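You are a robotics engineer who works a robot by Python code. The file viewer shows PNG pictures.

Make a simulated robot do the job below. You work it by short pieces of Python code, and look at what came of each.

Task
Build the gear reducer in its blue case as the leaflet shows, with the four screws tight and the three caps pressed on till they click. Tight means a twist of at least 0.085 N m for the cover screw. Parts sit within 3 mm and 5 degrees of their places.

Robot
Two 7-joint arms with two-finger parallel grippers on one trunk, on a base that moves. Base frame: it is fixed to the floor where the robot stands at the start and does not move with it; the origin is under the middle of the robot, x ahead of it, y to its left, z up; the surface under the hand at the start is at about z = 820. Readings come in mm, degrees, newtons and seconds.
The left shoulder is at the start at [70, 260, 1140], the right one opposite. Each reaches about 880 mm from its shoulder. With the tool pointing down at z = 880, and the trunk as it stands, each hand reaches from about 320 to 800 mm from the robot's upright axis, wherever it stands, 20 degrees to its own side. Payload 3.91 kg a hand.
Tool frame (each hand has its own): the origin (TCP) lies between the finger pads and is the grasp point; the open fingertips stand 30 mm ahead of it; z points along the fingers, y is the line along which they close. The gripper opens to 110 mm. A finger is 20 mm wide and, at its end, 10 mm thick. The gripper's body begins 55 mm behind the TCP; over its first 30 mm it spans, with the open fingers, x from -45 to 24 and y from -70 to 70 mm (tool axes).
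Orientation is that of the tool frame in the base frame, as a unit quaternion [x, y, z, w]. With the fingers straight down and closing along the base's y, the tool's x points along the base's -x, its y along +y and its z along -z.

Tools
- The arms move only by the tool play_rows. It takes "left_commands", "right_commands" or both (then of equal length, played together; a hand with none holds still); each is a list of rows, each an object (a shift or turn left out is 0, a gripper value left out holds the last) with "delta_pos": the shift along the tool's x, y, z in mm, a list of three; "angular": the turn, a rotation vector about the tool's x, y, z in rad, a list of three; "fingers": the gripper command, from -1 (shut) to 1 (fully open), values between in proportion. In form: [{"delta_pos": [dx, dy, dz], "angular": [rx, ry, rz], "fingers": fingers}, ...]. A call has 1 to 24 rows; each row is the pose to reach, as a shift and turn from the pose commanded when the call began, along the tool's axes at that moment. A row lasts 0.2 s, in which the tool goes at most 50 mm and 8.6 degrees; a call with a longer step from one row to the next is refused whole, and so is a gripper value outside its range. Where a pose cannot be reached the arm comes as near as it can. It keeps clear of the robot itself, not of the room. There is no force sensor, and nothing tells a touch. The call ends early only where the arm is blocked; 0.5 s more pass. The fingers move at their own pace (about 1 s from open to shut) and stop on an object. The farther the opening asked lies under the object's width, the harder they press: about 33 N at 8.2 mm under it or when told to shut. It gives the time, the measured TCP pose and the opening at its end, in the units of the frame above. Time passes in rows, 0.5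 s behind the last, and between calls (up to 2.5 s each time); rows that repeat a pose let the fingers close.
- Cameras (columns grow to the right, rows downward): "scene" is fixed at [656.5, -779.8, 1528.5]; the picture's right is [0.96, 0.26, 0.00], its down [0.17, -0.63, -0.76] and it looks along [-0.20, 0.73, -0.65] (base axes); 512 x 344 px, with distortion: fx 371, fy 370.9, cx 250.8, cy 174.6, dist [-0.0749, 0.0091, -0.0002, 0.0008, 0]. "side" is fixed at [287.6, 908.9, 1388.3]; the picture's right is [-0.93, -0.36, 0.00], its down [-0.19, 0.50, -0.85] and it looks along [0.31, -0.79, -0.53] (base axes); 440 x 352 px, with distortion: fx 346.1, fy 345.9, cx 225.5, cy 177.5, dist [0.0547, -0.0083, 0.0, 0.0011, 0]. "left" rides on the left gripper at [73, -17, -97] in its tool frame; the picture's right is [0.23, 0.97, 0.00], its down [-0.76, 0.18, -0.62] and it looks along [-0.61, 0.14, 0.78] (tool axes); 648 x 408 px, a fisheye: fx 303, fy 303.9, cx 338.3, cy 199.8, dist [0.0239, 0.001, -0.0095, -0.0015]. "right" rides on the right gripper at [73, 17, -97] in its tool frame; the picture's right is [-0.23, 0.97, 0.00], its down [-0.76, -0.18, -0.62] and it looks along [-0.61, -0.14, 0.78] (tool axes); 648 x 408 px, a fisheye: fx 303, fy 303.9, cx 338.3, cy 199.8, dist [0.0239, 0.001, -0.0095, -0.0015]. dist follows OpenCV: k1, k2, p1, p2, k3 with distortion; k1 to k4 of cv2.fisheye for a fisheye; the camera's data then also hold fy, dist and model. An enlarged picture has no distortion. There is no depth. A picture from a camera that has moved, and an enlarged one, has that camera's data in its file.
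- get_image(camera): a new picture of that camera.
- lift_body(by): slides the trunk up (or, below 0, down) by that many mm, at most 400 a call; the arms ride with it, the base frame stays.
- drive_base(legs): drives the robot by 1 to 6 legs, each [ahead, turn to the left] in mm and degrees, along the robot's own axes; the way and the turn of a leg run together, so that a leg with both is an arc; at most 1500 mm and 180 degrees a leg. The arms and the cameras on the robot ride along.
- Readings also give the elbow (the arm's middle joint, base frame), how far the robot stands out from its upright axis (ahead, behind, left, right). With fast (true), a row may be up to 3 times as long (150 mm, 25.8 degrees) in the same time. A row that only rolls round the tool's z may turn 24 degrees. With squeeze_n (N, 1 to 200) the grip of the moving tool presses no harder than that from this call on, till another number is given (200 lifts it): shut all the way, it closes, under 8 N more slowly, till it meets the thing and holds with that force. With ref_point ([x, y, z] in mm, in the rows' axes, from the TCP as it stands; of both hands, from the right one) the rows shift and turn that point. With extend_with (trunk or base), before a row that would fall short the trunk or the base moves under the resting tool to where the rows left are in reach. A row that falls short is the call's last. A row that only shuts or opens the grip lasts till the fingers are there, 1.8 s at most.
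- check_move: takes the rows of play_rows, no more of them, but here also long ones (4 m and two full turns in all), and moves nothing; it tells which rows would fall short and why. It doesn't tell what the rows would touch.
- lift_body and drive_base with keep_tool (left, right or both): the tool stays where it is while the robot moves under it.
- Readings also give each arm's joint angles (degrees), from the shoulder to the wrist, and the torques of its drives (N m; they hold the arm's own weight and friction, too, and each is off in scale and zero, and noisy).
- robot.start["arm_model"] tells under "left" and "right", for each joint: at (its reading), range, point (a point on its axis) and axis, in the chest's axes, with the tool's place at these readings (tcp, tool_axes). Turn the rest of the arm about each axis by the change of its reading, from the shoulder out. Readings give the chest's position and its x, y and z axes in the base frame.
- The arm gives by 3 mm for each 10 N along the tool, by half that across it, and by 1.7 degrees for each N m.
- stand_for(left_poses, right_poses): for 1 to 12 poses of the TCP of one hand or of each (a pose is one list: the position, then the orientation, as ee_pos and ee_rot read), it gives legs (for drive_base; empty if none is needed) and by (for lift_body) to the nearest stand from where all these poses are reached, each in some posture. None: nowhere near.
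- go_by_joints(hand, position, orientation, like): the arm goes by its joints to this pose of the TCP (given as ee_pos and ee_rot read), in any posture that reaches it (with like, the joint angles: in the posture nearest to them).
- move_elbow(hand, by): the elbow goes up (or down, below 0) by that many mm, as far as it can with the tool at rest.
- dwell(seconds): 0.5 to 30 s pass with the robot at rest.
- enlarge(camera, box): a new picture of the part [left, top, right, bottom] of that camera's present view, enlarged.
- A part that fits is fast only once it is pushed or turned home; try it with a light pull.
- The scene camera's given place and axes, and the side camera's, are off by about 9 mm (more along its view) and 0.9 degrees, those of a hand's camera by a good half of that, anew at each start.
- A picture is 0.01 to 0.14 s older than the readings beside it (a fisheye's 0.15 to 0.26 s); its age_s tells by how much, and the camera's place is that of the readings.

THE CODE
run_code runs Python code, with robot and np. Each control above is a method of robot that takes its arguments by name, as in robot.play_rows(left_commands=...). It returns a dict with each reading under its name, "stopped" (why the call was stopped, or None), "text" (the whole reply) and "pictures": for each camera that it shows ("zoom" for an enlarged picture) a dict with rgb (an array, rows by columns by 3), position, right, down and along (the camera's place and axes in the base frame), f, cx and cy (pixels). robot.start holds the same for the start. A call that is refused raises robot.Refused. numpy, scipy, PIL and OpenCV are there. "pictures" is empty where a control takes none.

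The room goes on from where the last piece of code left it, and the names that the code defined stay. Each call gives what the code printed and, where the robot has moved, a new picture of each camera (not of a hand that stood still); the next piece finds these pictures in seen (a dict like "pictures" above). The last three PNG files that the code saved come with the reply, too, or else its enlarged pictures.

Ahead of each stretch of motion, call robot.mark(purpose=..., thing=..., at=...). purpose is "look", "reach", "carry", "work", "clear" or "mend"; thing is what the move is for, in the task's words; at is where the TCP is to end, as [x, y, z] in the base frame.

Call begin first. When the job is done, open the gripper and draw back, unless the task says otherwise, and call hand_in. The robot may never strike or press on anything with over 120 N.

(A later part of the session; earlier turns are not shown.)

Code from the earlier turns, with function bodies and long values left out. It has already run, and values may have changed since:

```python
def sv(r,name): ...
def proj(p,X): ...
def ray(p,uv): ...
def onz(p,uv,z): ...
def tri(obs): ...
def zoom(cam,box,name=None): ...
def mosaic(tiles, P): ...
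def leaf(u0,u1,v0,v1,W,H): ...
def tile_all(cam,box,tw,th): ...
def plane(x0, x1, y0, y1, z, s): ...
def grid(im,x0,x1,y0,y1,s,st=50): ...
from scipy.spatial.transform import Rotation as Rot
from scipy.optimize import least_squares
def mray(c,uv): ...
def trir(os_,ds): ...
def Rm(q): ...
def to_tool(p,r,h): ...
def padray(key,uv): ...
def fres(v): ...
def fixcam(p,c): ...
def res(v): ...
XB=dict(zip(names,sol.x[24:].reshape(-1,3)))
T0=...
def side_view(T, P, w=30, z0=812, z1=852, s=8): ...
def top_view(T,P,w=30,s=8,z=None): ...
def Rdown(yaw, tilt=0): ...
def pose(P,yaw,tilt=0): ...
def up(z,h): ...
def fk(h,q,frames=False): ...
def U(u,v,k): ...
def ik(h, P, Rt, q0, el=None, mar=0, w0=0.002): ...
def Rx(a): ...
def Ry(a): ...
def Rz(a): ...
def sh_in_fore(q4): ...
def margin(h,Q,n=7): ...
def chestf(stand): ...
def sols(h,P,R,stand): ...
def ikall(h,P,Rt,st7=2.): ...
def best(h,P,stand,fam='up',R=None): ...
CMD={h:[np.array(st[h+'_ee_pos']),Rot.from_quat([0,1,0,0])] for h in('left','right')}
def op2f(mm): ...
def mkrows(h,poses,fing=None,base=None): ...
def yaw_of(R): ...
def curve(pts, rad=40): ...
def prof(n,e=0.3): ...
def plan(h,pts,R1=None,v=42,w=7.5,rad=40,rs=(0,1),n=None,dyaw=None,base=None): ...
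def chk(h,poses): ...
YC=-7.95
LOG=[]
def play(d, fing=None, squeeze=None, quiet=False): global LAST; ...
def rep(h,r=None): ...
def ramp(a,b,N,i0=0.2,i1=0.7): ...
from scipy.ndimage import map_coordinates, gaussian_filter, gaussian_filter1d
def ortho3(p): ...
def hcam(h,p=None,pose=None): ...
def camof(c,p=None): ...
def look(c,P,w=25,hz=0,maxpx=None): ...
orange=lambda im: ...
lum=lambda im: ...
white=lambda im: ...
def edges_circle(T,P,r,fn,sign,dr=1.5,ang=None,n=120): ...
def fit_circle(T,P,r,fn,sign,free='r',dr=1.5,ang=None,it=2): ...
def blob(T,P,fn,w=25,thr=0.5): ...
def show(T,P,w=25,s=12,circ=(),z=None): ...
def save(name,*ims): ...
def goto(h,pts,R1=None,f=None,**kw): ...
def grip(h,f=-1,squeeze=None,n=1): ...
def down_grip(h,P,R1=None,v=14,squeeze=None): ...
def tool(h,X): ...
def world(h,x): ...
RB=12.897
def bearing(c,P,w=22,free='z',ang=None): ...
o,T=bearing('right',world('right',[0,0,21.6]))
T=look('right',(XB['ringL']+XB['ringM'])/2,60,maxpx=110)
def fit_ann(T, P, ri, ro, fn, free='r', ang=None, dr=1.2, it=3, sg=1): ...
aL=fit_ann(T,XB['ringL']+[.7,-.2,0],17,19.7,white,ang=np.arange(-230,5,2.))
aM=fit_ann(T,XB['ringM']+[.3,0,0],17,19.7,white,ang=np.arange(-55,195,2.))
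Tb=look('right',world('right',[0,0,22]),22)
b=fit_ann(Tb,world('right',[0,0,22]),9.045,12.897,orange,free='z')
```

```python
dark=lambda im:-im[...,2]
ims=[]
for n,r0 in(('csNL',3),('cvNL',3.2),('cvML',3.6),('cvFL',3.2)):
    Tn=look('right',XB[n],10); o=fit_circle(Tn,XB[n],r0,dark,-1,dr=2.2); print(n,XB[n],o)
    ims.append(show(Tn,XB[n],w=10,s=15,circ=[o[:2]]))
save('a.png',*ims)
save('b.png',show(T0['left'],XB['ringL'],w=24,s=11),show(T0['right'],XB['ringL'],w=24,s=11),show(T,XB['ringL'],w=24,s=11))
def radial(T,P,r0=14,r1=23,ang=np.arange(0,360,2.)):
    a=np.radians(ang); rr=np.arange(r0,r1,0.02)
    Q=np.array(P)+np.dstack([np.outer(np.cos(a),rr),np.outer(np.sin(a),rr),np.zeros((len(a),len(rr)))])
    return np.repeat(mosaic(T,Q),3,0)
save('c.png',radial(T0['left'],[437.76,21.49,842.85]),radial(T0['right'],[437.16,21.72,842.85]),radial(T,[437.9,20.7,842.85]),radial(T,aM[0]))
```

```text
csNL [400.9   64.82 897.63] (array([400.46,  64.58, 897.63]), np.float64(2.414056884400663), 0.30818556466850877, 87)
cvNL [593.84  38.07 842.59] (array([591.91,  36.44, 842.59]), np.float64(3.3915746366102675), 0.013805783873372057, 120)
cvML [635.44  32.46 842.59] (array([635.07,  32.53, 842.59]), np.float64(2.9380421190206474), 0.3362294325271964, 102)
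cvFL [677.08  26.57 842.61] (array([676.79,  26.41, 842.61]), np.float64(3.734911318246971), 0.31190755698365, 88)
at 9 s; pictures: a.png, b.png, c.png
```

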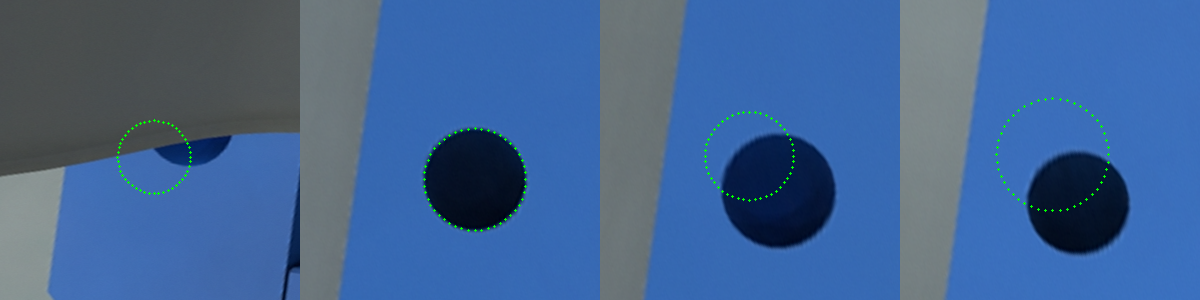

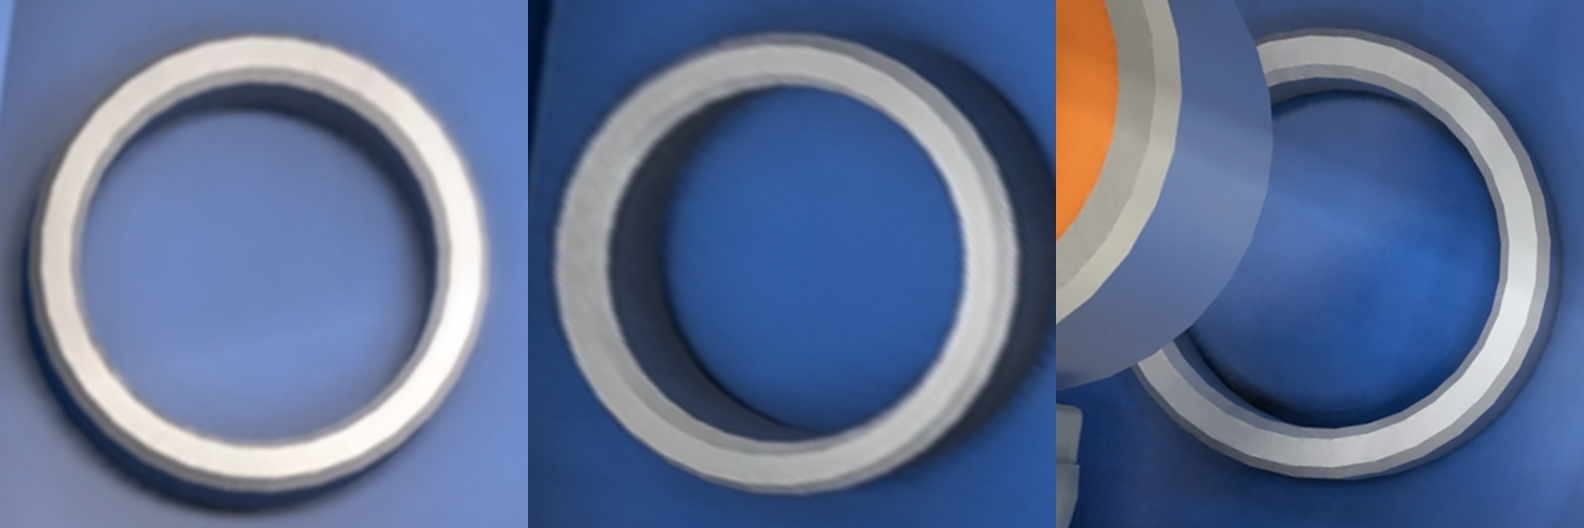

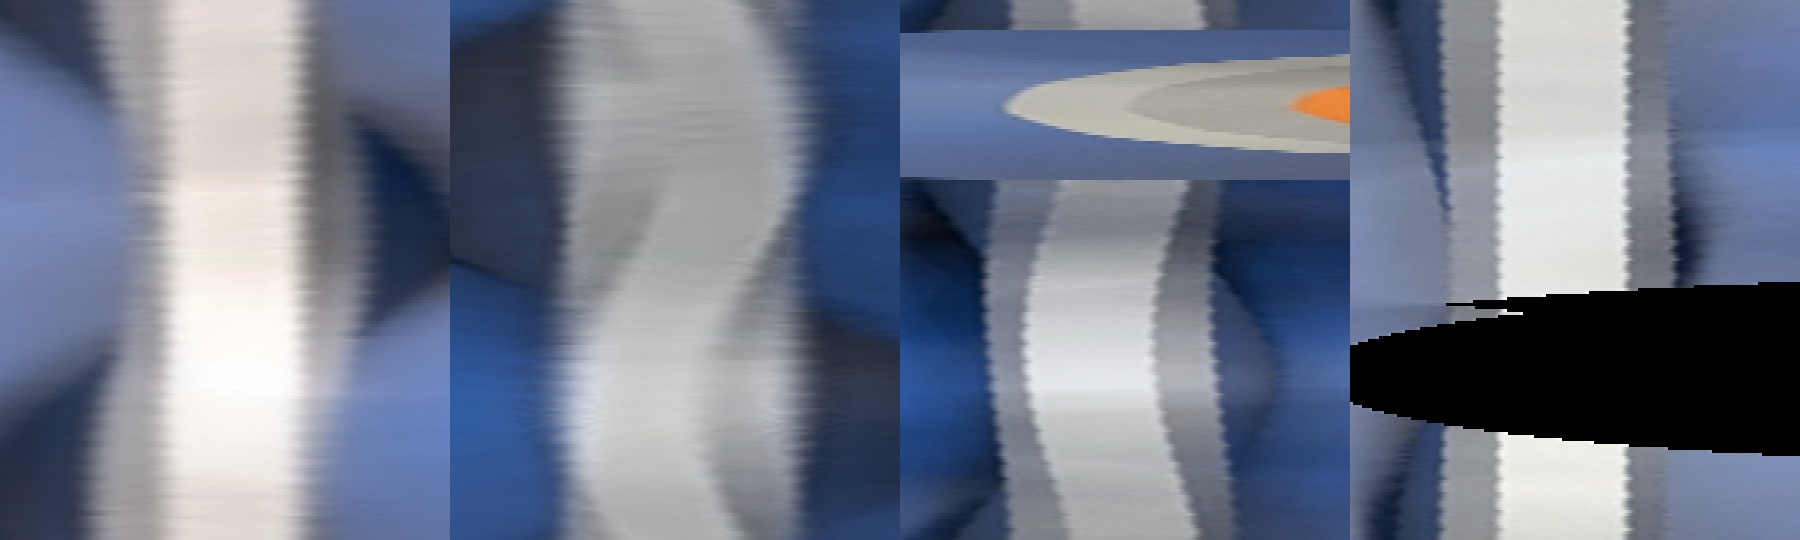

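```python
Pb=world('right',[0,0,21.9]); obs=[];ims=[]
for c in('scene','side'):
    Tn=look(c,Pb,24); o=fit_circle(Tn,blob(Tn,Pb,orange,w=20),12.85,orange,-1,dr=2); print(c,o); ims.append(show(Tn,Pb,w=24,s=10,circ=[o[:2]]))
    obs.append((Tn[0],proj(Tn[0],o[0])[0]))
print(tri(obs),Pb)
for c in('scene','side'):
  for n in('bB','bC','bD'):
    Tn=look(c,XB[n],24); o=fit_circle(Tn,XB[n],12.85,orange,-1,dr=2); print(c,n,o[0]-XB[n],o[1:])
save('a.png',*ims)
for t_,c_,r_ in LOG:
    for h in c_:
        P,Rt=fk(h,r_[h+'_joint angles']); print(t_,h,c_[h][0],np.array(r_[h+'_ee_pos'])-c_[h][0],P+[0,0,1140]-c_[h][0],np.degrees((Rot.from_matrix(Rt)*c_[h][1].inv()).as_rotvec()))
```

```text
scene (array([436.07,  19.71, 913.1 ]), np.float64(12.662782037033303), 0.0785378467875244, 109)
side (array([435.31,  23.7 , 913.1 ]), np.float64(12.646342616244638), 0.09265128054285476, 120)
(array([435.64,  21.26, 911.84]), array([0.1, 0.1])) [437.1  21.2 913.1]
scene bB [-0.29 -0.12  0.  ] (np.float64(12.876467513052438), 0.03859314631356625, 120)
scene bC [-0.18  0.31  0.  ] (np.float64(12.902115175105347), 0.03797648786241048, 120)
scene bD [-0.53  0.16  0.  ] (np.float64(12.851686456556418), 0.04109819145280724, 120)
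side bB [1.05 0.8  0.  ] (np.float64(12.580169825494593), 0.3876863766948979, 89)
side bC [ 0.21 -0.45  0.  ] (np.float64(12.62851306840091), 0.2788293393809056, 87)
side bD [-0.35 -0.5   0.  ] (np.float64(12.71649828768155), 0.12217066054092296, 120)
3.8 right [ 403.  -239.2  885. ] [-1.7  0.7  0.7] [-1.39  0.35  1.09] [-0.18 -0.07  0.09]
3.8 left [530.5 220.  975. ] [-0.7  0.5  1.6] [-0.85  0.37  2.15] [ 0.14 -0.13  0.07]
5.7 right [ 403.4 -239.7  856.7] [-0.7  1.8  0.4] [-0.3   1.18  1.15] [-0.16 -0.14 -0.02]
8.6 right [437.1  21.2 935. ] [-1.8 -0.3 -0.6] [-1.68  0.24 -0.38] [-0.15 -0.1  -0.12]
at 9 s; pictures: a.png
```

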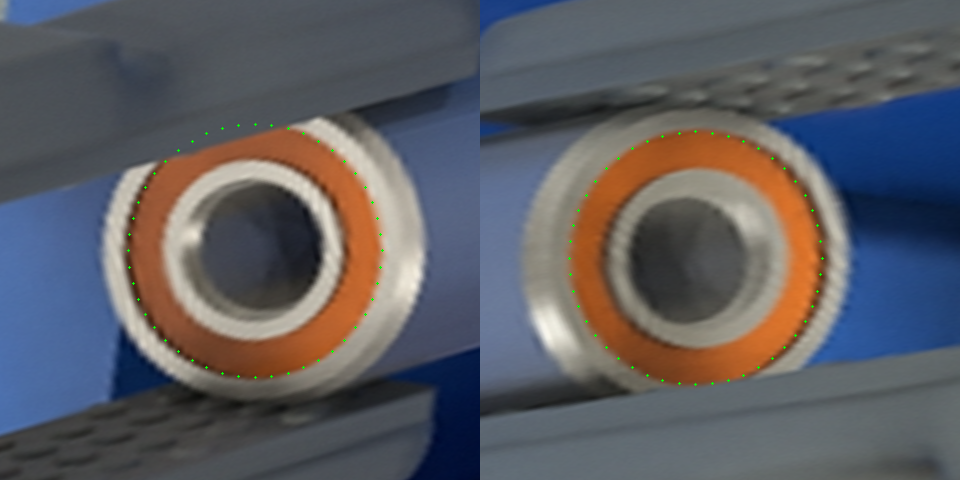

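```python
def ring(c,P,ang,T=None,free='r',rm=18.6):
    T=T or look(c,P,24); P=np.array(P,float); best_=None
    # coarse: template search for the bright flat rim
    a=np.radians(ang); im=white(top_view(T,P,w=26,s=10).astype(float)); sc=[]
    for dx in np.arange(-3,3.01,.25):
        for dy in np.arange(-3,3.01,.25):
            v=0
            for rr,wt in((rm-.8,1),(rm+.8,1),(rm-1.9,-1),(rm+1.9,-1)):
                v+=wt*map_coordinates(im,[(26-dx-rr*np.cos(a))*10,(26-dy-rr*np.sin(a))*10],order=1).mean()
            sc.append((v,dx,dy))
    _,dx,dy=max(sc)
    return fit_ann(T,P+[dx,dy,0],rm-1.3,rm+1.3,white,ang=ang,dr=0.6,free=free),T
angL=np.arange(-230,5,2.); angM=np.arange(-55,195,2.)
print(ring('right',XB['ringL'],angL)[0],ring('right',XB['ringM'],angM)[0])
r=robot.dwell(seconds=0.5); LAST=r; rep('right')
print(ring('right',XB['ringL'],angL)[0],ring('right',XB['ringM'],angM)[0])
print(robot.enlarge(camera='right',box=[300,50,400,150])['text'])
```

```text
(array([438.28,  21.07, 842.85]), np.float64(18.264), np.float64(1.275), 0.02, 236) (array([429.81, -37.09, 842.85]), np.float64(18.267), np.float64(1.278), 0.02, 250)
right t 9.1 pos [435.2  20.8 934.7] err [-1.9 -0.4 -0.3] rot err [-0.25 -0.06 -0.08] open 30.4 q [116.5, -5.0, -112.4, 103.9, -60.0, 19.9, 117.0] chest [-0.3, 0.5, 1140.0]
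(array([439.18,  22.68, 842.85]), np.float64(18.8), np.float64(1.314), 0.019, 236) (array([430.46, -37.2 , 842.85]), np.float64(18.81), np.float64(1.317), 0.02, 250)
5.69 times; it has an f, cx and cy of its own
at 9 s; pictures: scene, side, 241_zoom.png, 242_zoom.png, 243_zoom.png
```

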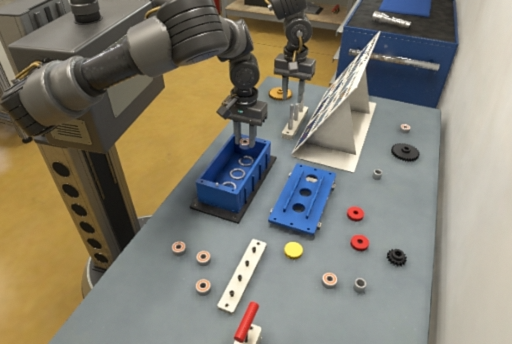

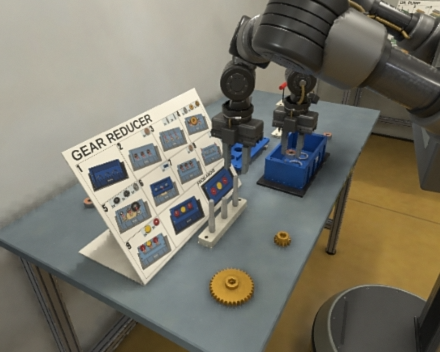

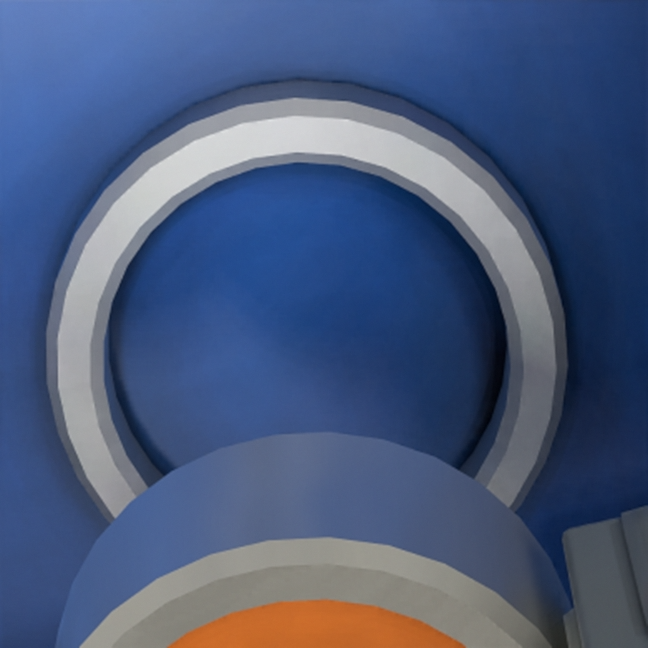

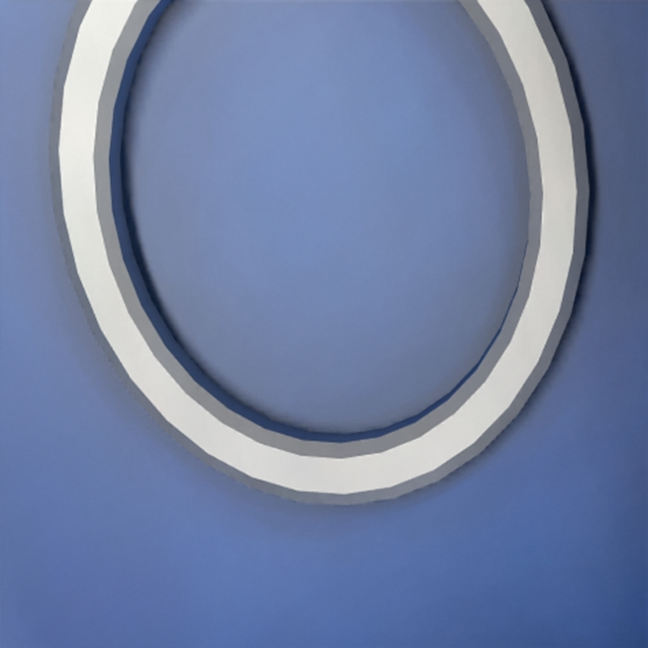

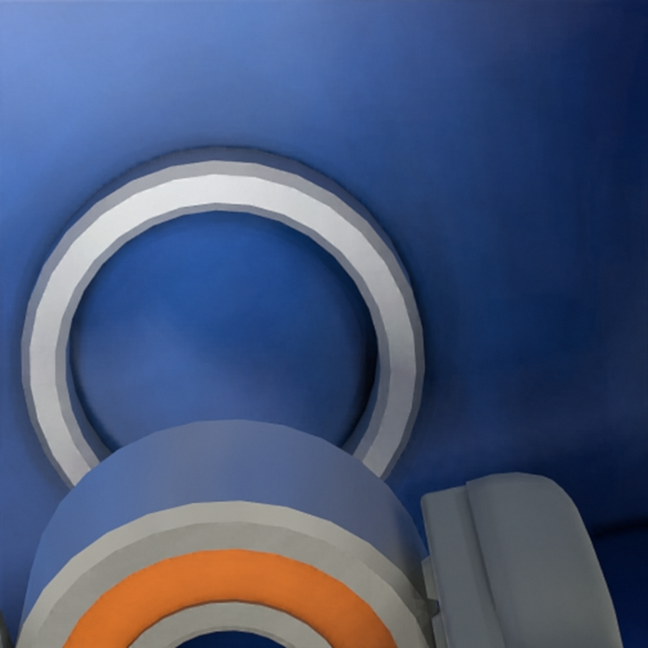

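```python
def prof(n,e=0.3):
    t=np.linspace(0,1,n*20+1); v=np.minimum(1,np.minimum(t/e+0.12,((1-t)/(e*1.15))**1.5+0.01)); s=np.r_[0,np.cumsum((v[1:]+v[:-1])/2)]; return (s/s[-1])[20::20]
def goto(h,pts,R1=None,f=None,settle=1,squeeze=None,**kw):
    p=plan(h,pts,R1,**kw); ff=None if f is None else {h:ramp(f[0],f[1],len(p),*f[2:])}
    return play({h:p+[p[-1]]*settle},ff,squeeze=squeeze)
RM=18.58
def ring(c,P,ang,T=None,free='z',rm=RM,sr=3):
    T=T or look(c,P,24); P=np.array(P,float)
    a=np.radians(ang); im=white(top_view(T,P,w=26,s=10).astype(float)); sc=[]
    for dx in np.arange(-sr,sr+.01,.25):
        for dy in np.arange(-sr,sr+.01,.25):
            v=0
            for rr,wt in((rm-.8,1),(rm+.8,1),(rm-1.9,-1),(rm+1.9,-1)):
                v+=wt*map_coordinates(im,[(26-dx-rr*np.cos(a))*10,(26-dy-rr*np.sin(a))*10],order=1).mean()
            sc.append((v,dx,dy))
    _,dx,dy=max(sc)
    return fit_ann(T,P+[dx,dy,0],rm-1.3,rm+1.3,white,ang=ang,dr=0.6,free=free),T
def held_bearing(h,z=22):
    P=world(h,[0,0,z]); T=look(h,P,22); P=blob(T,P,orange,w=20)
    b=fit_ann(T,P,9.04,12.88,orange,free='z'); return tool(h,b[0]),b,T
rl,_=ring('right',XB['ringL']+[1.5,.5,2],angL); rm_,_=ring('right',XB['ringM']+[1.5,.5,2],angM); print(rl,rm_,np.linalg.norm(rl[0]-rm_[0]))
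hb,b,_=held_bearing('right'); print(hb,b)
tg=rl[0]-CMD['right'][1].apply(hb)+[0,0,15+5]; print(tg)
robot.mark(purpose='carry',thing='first bearing to the left seat',at=list(tg))
goto('right',[tg],v=20)
rl2,T=ring('right',rl[0],np.arange(-150,-45,1.5)); print(rl2)
save('a.png',show(T,rl2[0],circ=[(rl2[0],RM)]),T[0]['rgb'])
```

```text
(array([438.78,  21.88, 845.33]), 18.58, np.float64(1.298), 0.02, 236) (array([430.29, -37.26, 844.69]), 18.58, np.float64(1.3), 0.02, 250) 59.75511959688122
[ 0.13 -0.03 21.78] (array([437.11,  21.06, 913.22]), 10.96, np.float64(1.913), 0.04, 240)
[438.77  22.02 887.11]
right t 10.3 pos [437.9  22.2 888.3] err [-0.9  0.2  1.2] rot err [-0.25 -0.06  0.08] open 30.4 q [110.9, -6.4, -115.3, 102.5, -59.0, 14.6, 116.1] chest [-0.3, 0.6, 1140.0]
(array([437.98,  22.12, 840.04]), 18.58, np.float64(1.301), 0.02, 140)
at 10 s; pictures: scene, right, side, a.png
```

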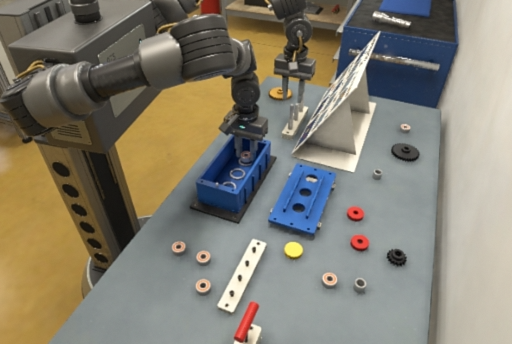

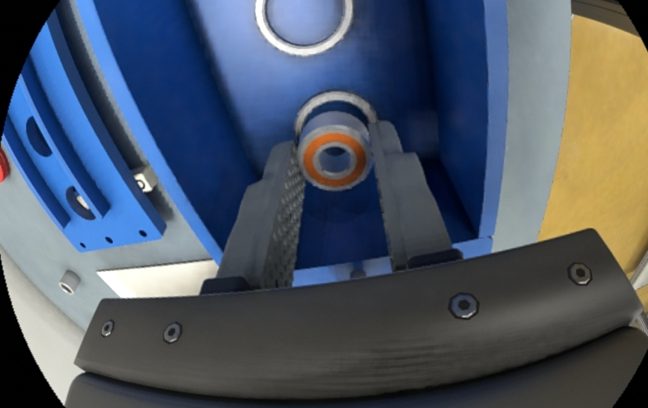

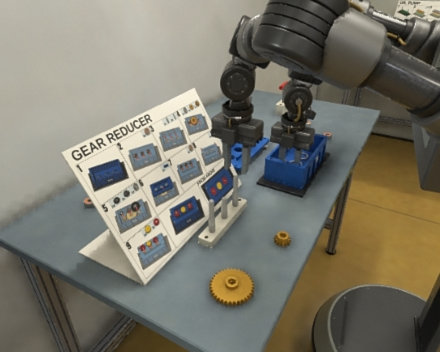

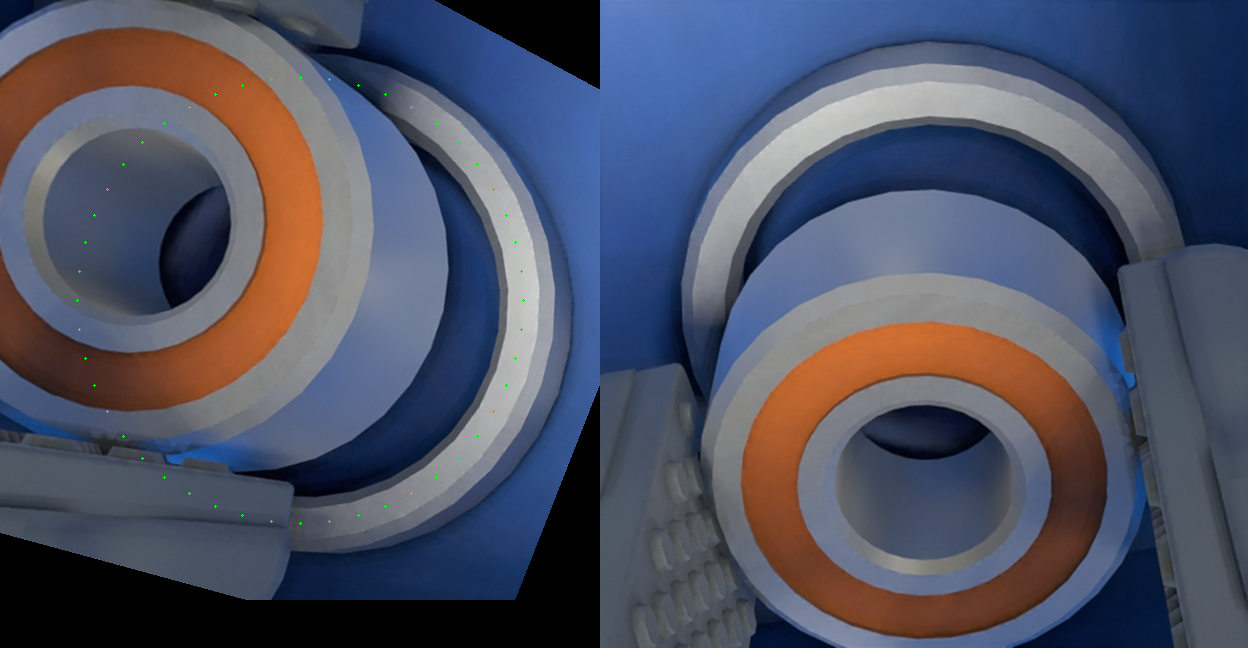

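```python
PITCH=59.75
def fit_multi(c,items,P0,yaw0=YC,free_yaw=True):
    # items: (T, offset along the case axis, r_in, r_out, fn, ang); shared centre P0
    P=np.array(P0,float); yaw=yaw0
    ax=lambda y:np.array([-np.sin(np.radians(y)),np.cos(np.radians(y)),0])
    for k in range(3):
        D=[];O=[];Rr=[];Sn=[]
        for T,off_,ri,ro,fn,ang in items:
            C=P+ax(yaw)*off_; o=T[0]['position']
            for r_,sg in((ri,1),(ro,-1)):
                E,_=edges_circle(T,C,r_,fn,sg,0.7 if k==0 else 0.45,ang); D.append(E-o); O+= [off_]*len(E); Rr+=[r_]*len(E); Sn+=[-sg]*len(E)
        D=np.vstack(D);O=np.array(O);Rr=np.array(Rr);Sn=np.array(Sn)
        def f(v):
            X=o+D*((v[2]-o[2])/D[:,2])[:,None]; C=v[:3]+O[:,None]*ax(v[3])
            return np.r_[np.hypot(*(X-C)[:,:2].T)-Rr-Sn*v[4],(v[3]-yaw0)*(0.01 if free_yaw else 10)]
        so=least_squares(f,np.r_[P,yaw,0],loss='cauchy',f_scale=0.15); P=so.x[:3]; yaw=so.x[3]
    return P,round(yaw,2),round(float(np.median(np.abs(so.fun))),3),len(D)
ux=np.array([-np.sin(np.radians(YC)),np.cos(np.radians(YC)),0]); vx=np.array([ux[1],-ux[0],0])
a1,Ta=ring('right',[438,22.1,842],np.arange(-175,-35,1.5)); a2,Tb=ring('right',[429.8,-37.2,842],np.arange(0,190,2.)); print(a1,a2)
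print(fit_multi('right',[(Ta,0,RM-1.3,RM+1.3,white,np.arange(-175,-35,1.5)),(Tb,-PITCH,RM-1.3,RM+1.3,white,np.arange(0,190,2.))],a1[0]))
save('a.png',show(Ta,a1[0],circ=[(a1[0],RM)]),show(Tb,a2[0],circ=[(a2[0],RM)]))
```

```text
(array([437.94,  22.06, 840.22]), 18.58, np.float64(1.299), 0.021, 188) (array([429.34, -37.18, 840.25]), 18.58, np.float64(1.302), 0.02, 190)
(array([437.89,  21.92, 840.61]), np.float64(-8.25), 0.046, 377)
at 10 s; pictures: a.png
```

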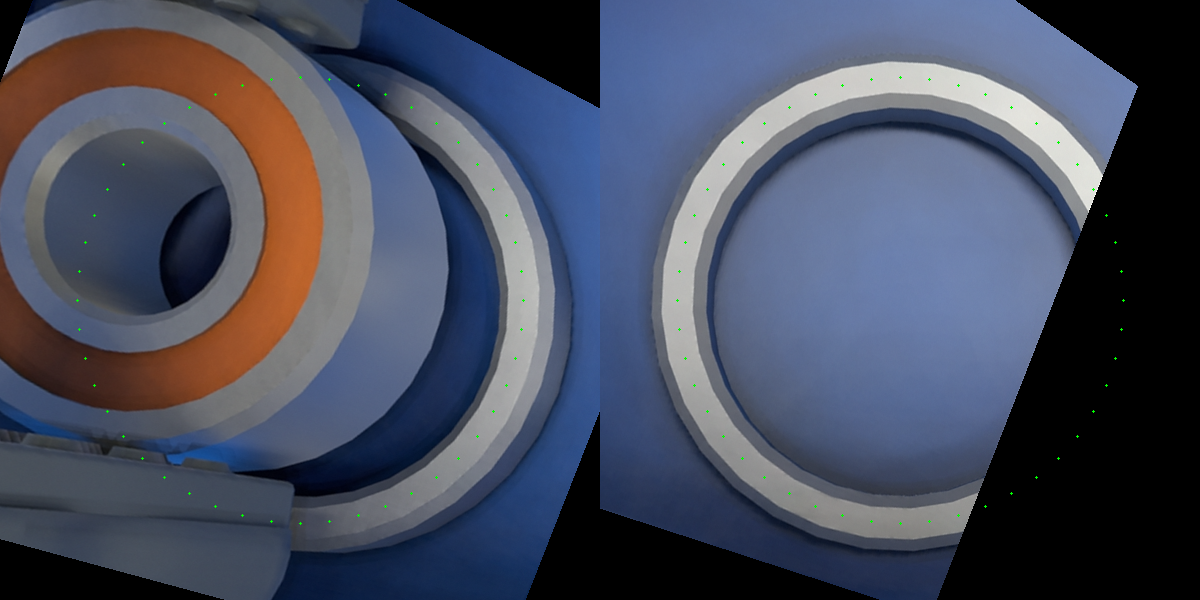

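```python
print(Ta[0]['age_s'])
r=robot.dwell(seconds=0.5); LAST=r; rep('right')
a1,Ta=ring('right',[438,22.1,842],np.arange(-175,-35,1.5)); a2,Tb=ring('right',[429.8,-37.2,842],np.arange(0,190,2.)); print(a1,a2,Ta[0]['age_s'])
P,Rt=fk('right',r['right_joint angles']); print(P+[0,0,1140]-CMD['right'][0])
```

```text
0.22
right t 10.8 pos [438.   21.9 888.6] err [-0.8 -0.1  1.5] rot err [-0.25 -0.06 -0.08] open 30.4 q [111.0, -6.3, -115.3, 102.5, -59.0, 14.6, 116.1] chest [-0.3, 0.5, 1140.0]
(array([438.46,  21.91, 843.74]), 18.58, np.float64(1.301), 0.02, 184) (array([429.85, -37.34, 843.81]), 18.58, np.float64(1.3), 0.021, 190) 0.23
[-1.11  0.05  0.87]
at 11 s; pictures: scene, side, 254_zoom.png, 255_zoom.png
```

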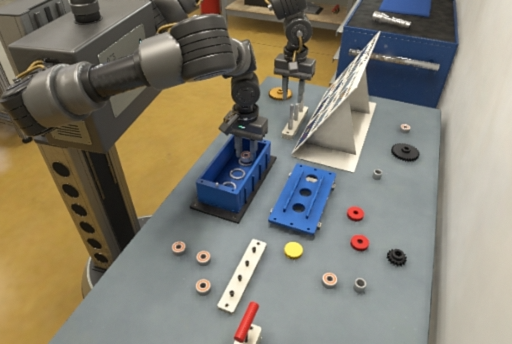

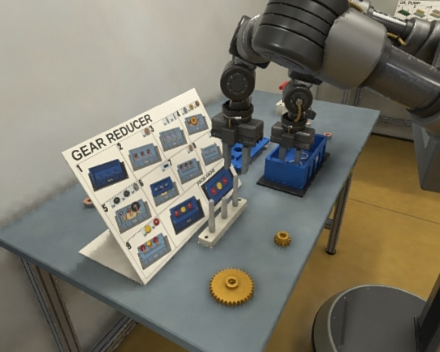

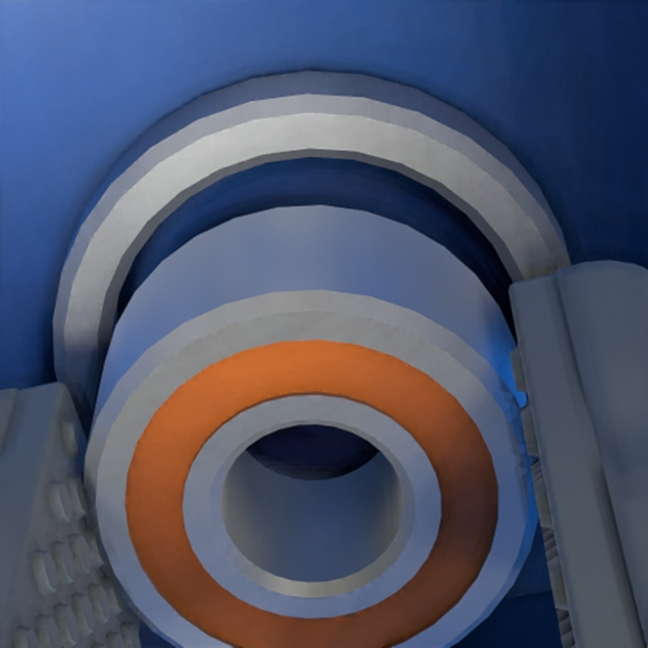

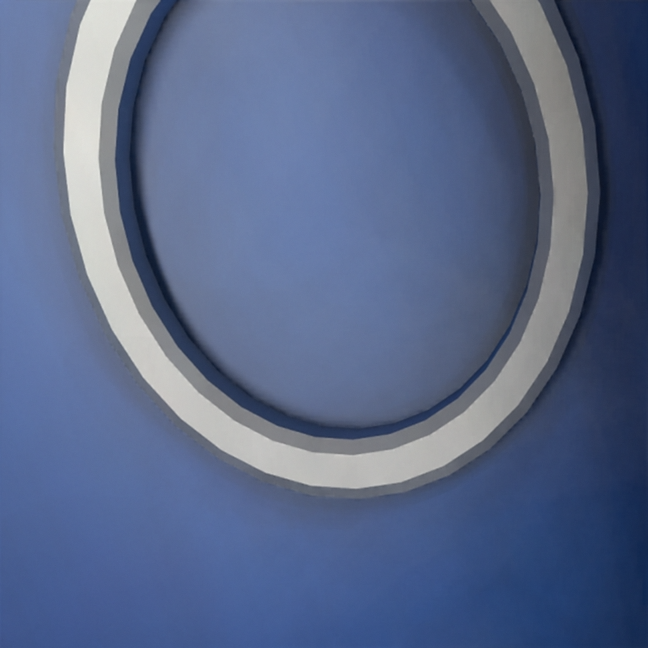

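```python
def soft(p,P0):
    # ends a path with small steps, so that the lagging fisheye picture shows the hand at rest
    P1,R1=p[-1]; Pp,Rp=p[-2] if len(p)>1 else P0
    d=np.linalg.norm(P1-Pp); rv=(R1*Rp.inv()).as_rotvec(); a=np.degrees(np.linalg.norm(rv))
    if d<0.3 and a<0.1: return p
    def back(mm,dg): 
        k=min(0.3,mm/max(d,1e-6),dg/max(a,1e-6)); return (P1-(P1-Pp)*k,Rot.from_rotvec(-rv*k)*R1)
    return p[:-1]+([back(1.2,.4)] if d>4 or a>1.5 else [])+[back(0.15,.05),p[-1]]
def goto(h,pts,R1=None,f=None,settle=True,squeeze=None,**kw):
    p=plan(h,pts,R1,**kw); ff=None if f is None else {h:ramp(f[0],f[1],len(p),*f[2:])}
    return play({h:soft(p,CMD[h]) if settle else p},ff,squeeze=squeeze)
def line(h,P,step,R1=None,base=None):
    P0,R0=base or CMD[h]; P=np.array(P,float); R1=R0 if R1 is None else R1; rv=(R1*R0.inv()).as_rotvec()
    n=max(1,int(np.ceil(np.linalg.norm(P-P0)/step)),int(np.ceil(np.degrees(np.linalg.norm(rv))/7.5)))
    return [(P0+(P-P0)*(i+1)/n,Rot.from_rotvec(rv*(i+1)/n)*R0) for i in range(n)]
def seq(h,legs):
    p=[]; b=tuple(CMD[h])
    for L in legs:
        p+=line(h,L[0],L[1],L[2] if len(L)>2 else None,base=b); b=p[-1]
    return p
def fkerr(h,r=None):
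    r=r or LAST; P,Rt=fk(h,r[h+'_joint angles']); Rc=np.array(r['chest axes']).T
    return Rc@P+np.array(r['chest position'])-CMD[h][0]
robot.mark(purpose='work',thing='press the first bearing into the left seat',at=[438.5,22.05,871])
p=seq('right',[([438.5,22.05,882],5),([438.5,22.05,870.5],3)])
r=play({'right':soft(p,None)}); print(fkerr('right'),r['right_joint torques'])
a2,Tb=ring('right',[429.8,-37.3,840],np.arange(0,190,2.)); print(a2)
hb,b,T=held_bearing('right'); print(hb,b, 'bearing top above rim',b[0][2]-a2[0][2])
save('a.png',T[0]['rgb'])
```

```text
right t 12.3 pos [437.1  23.2 875.2] err [-1.4  1.1  4.7] rot err [-0.16  0.01 -0.08] open 30.4 q [110.0, -6.9, -116.8, 102.0, -57.6, 13.7, 116.0] chest [-0.2, 1.1, 1138.8]
[-0.98  2.2   4.08] [18.28, 3.06, 5.88, -1.41, -0.01, -0.16, -0.25]
(array([429.65, -37.46, 839.35]), 18.58, np.float64(1.3), 0.02, 190)
[ 0.82 -1.1  22.84] (array([439.48,  21.08, 847.66]), 10.96, np.float64(2.505), 0.163, 117) bearing top above rim 8.31346909906938
at 12 s; pictures: scene, right, side, a.png
```

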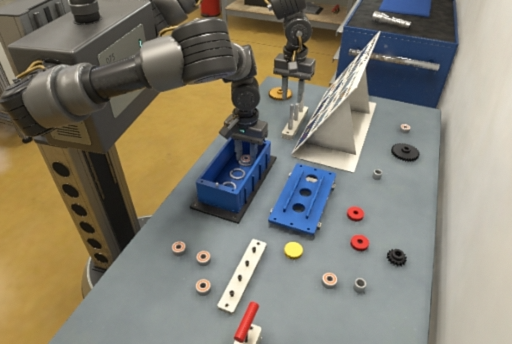

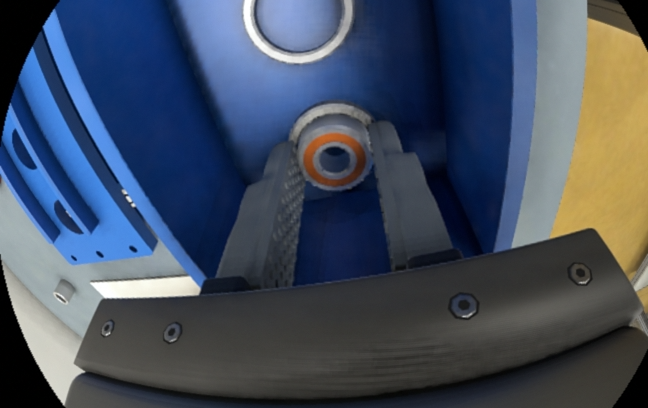

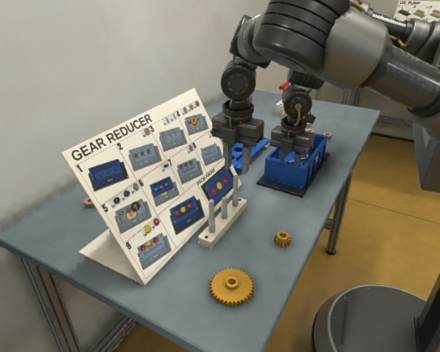

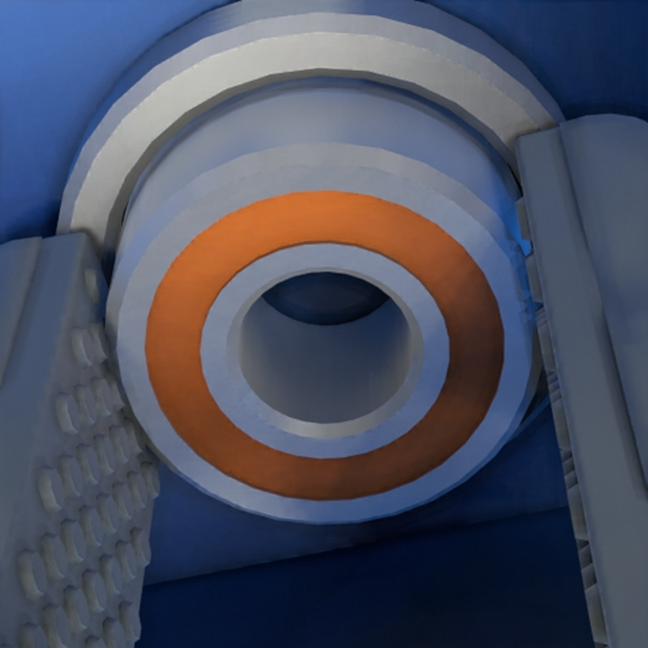

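```python
robot.mark(purpose='work',thing='light pull on the first bearing',at=[438.5,22.05,876.6])
p=seq('right',[([438.5,22.05,876.6],3)])
r=play({'right':soft(p,None)}); print(fkerr('right'),r['right_joint torques'])
a2,Tb=ring('right',[429.8,-37.3,844],np.arange(0,190,2.)); print(a2)
def held_bearing(h,z=22,ang=None):
    P=world(h,[0,0,z]); T=look(h,P,22)
    b=fit_ann(T,P,9.04,12.88,orange,free='z',ang=ang); return tool(h,b[0]),b,T
hb,b,T=held_bearing('right'); print(hb,b, 'bearing top above rim',b[0][2]-a2[0][2])
save('a.png',T[0]['rgb'])
```

```text
right t 13.4 pos [436.6  22.  876.8] err [-1.9 -0.1  0.2] rot err [-0.25 -0.06 -0.08] open 30.4 q [110.3, -6.8, -116.6, 102.2, -57.9, 13.9, 116.2] chest [0.1, 0.3, 1138.7]
[-0.89  0.36  0.1 ] [22.33, 4.65, 7.82, -2.31, -0.33, 0.18, -0.23]
(array([429.59, -37.43, 844.12]), 18.58, np.float64(1.301), 0.02, 190)
[ 0.2  -0.01 21.51] (array([438.48,  21.85, 855.09]), 10.96, np.float64(1.957), 0.02, 240) bearing top above rim 10.971322526048766
at 13 s; pictures: scene, side, a.png
```

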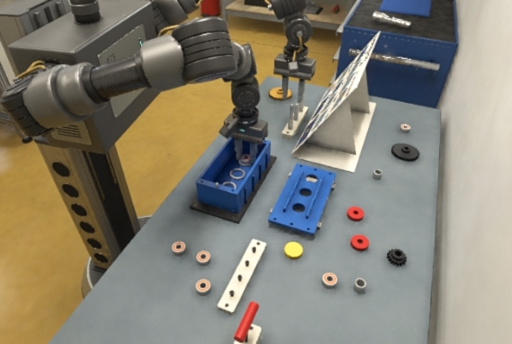

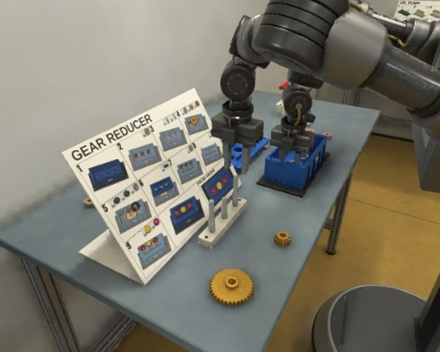

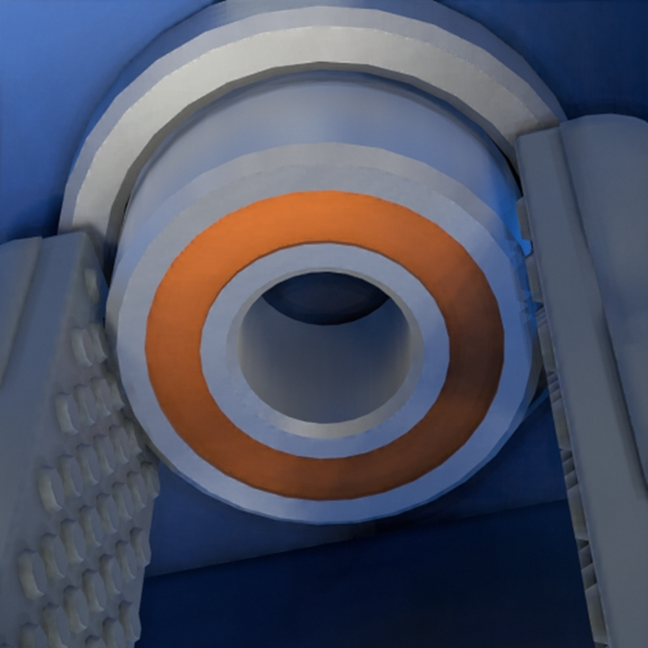

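```python
robot.mark(purpose='work',thing='press the first bearing home',at=[438.5,22.05,867])
p=seq('right',[([438.5,22.05,867],3.3)])
r=play({'right':soft(p,None)}); print(fkerr('right'),r['right_joint torques'])
a2,Tb=ring('right',[429.8,-37.3,836],np.arange(0,190,2.)); print(a2, 'TCP above rim',CMD['right'][0][2]-a2[0][2])
hb,b,T=held_bearing('right'); print(hb,b, 'bearing top above rim',b[0][2]-a2[0][2])
save('a.png',T[0]['rgb'])
```

```text
right t 14.3 pos [437.8  22.  874.5] err [-0.7 -0.1  7.5] rot err [-0.08  0.09 -0.08] open 30.4 q [109.8, -6.7, -116.7, 101.9, -57.8, 13.6, 115.8] chest [-1.3, -0.8, 1139.5]
[-0.94 -0.46  8.11] [15.66, 2.65, 3.8, -0.71, -0.34, 0.02, -0.14]
(array([429.58, -37.37, 836.06]), 18.58, np.float64(1.299), 0.02, 190) TCP above rim 30.93934138955649
[ 0.2  -0.01 21.52] (array([438.48,  21.85, 845.48]), 10.96, np.float64(1.958), 0.02, 240) bearing top above rim 9.417334432200391
at 14 s; pictures: scene, side, a.png
```

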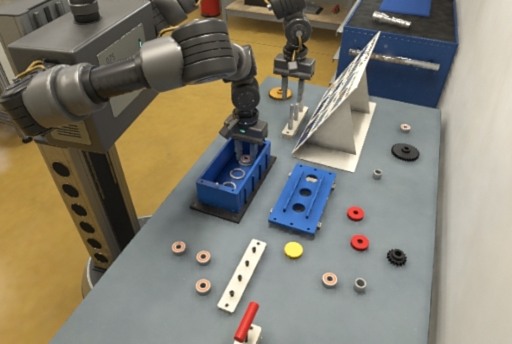

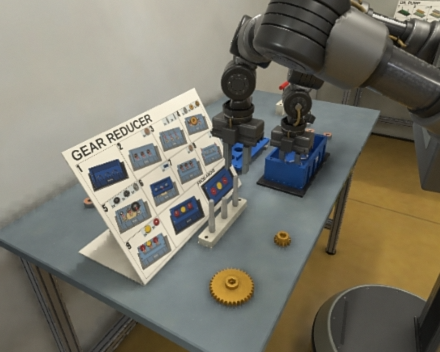

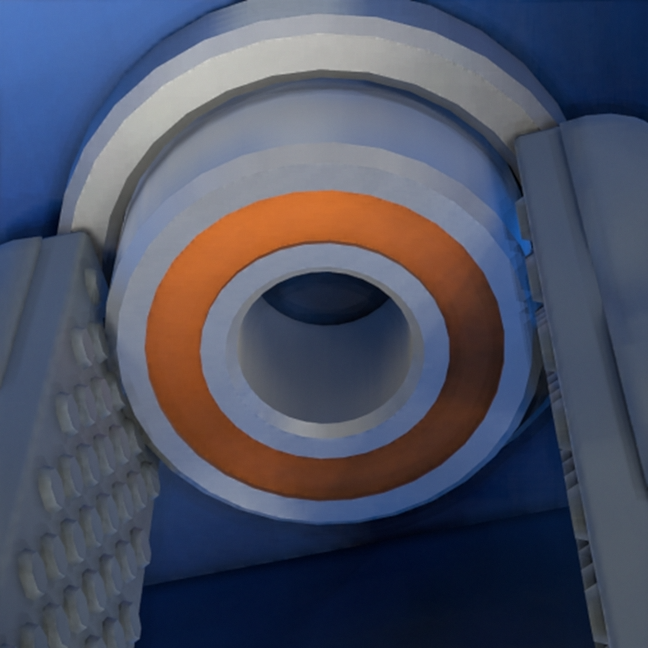

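```python
def release(h,z,op,pts,R1=None,op2=None,grab=False,squeeze=None,**kw):
    # ease off to height z, open, then draw back along pts in one flow
    P0,R0=CMD[h]; P=np.array([P0[0],P0[1],z]); a=[(P,R0),(P,R0)]; f=[None,op2f(op)]
    if abs(z-P0[2])<0.05: a=a[1:]; f=f[1:]
    p=plan(h,pts,R1,base=a[-1],**kw); g=[None]*len(p) if op2 is None else ramp(op2f(op),op2f(op2),len(p),.35,.7)
    if grab: 
        p=soft(p,a[-1]); g=g+[None]*(len(p)-len(g))+[-1]; p=p+[p[-1]]
    else: p=soft(p,a[-1])
    return play({h:a+p},{h:f+g},squeeze=squeeze)
def fetch_bearing(h,B,z0,zt=856.7):
    P0=CMD[h][0]
    robot.mark(purpose='reach',thing='next bearing',at=[B[0],B[1],zt])
    release(h,z0,46,[[P0[0],P0[1],965],[B[0],B[1],965],[B[0],B[1],zt]],grab=True,rad=40)
fetch_bearing('right',XB['bD']+[.5,-.6,0],874.7)
hb,b,T=held_bearing('right'); print(hb,b)
save('a.png',T[0]['rgb'])
```

```text
right t 19.8 pos [ 367.4 -309.6  856.8] err [-0.2 -1.5  0.1] rot err [-0.08  0.09 -0.08] open 30.8 q [110.1, 47.1, -124.6, 138.3, -66.8, -5.1, 94.0] chest [0.9, 0.2, 1139.2]
[-0.52 -0.02 22.13] (array([ 367.71, -307.56,  834.57]), 10.96, np.float64(1.924), 0.021, 240)
at 20 s; pictures: scene, right, side, a.png
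```

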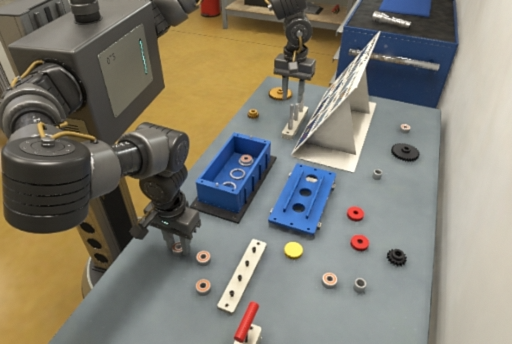

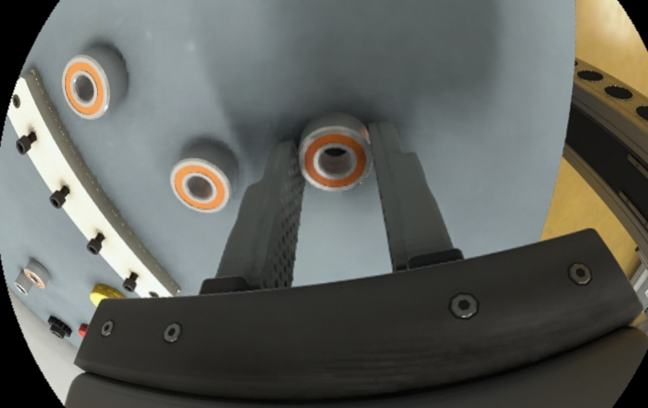

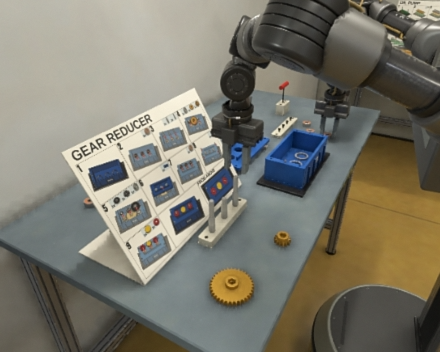

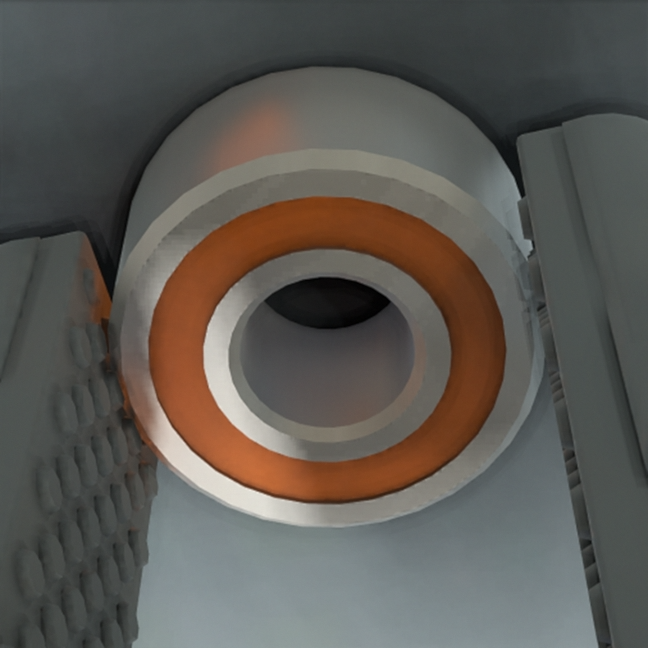

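```python
RING={'L':np.array([438.46,21.91,843.75]),'M':np.array([429.85,-37.34,843.75]),'R':np.array([421.4,-96.5,843.75])}
def carry_bearing(h,k,hb):
    tg=RING[k]-CMD[h][1].apply(hb)+[0,0,15+5]; P0=CMD[h][0]
    robot.mark(purpose='carry',thing='bearing to the %s seat'%{'M':'middle','R':'right'}[k],at=list(tg))
    goto(h,[[P0[0],P0[1],975],[tg[0],tg[1],975],tg],rad=45)
    a1,Ta=ring(h,RING[k],np.arange(-175,-35,1.5)); hb,b,T=held_bearing(h); print(a1,hb,b,'off',a1[0]-b[0])
    save('a.png',show(Ta,a1[0],circ=[(a1[0],RM)]))
    return a1[0],hb
rg,hb=carry_bearing('right','M',hb)
print(ring('right',RING['R'],np.arange(0,190,2.))[0])
```

```text
right t 23.4 pos [430.1 -38.1 886.2] err [ 0.3 -0.2  0.3] rot err [-0.08  0.09 -0.08] open 30.8 q [109.8, 2.9, -114.4, 112.4, -61.3, 9.8, 115.6] chest [-0.7, 0.6, 1141.5]
(array([429.12, -36.76, 843.61]), 18.58, np.float64(1.299), 0.021, 164) [-0.49 -0.01 22.1 ] (array([429.84, -37.37, 863.78]), 10.96, np.float64(1.916), 0.021, 240) off [ -0.72   0.61 -20.17]
(array([420.59, -95.92, 843.56]), 18.58, np.float64(1.298), 0.02, 190)
at 23 s; pictures: scene, right, side, a.png
```

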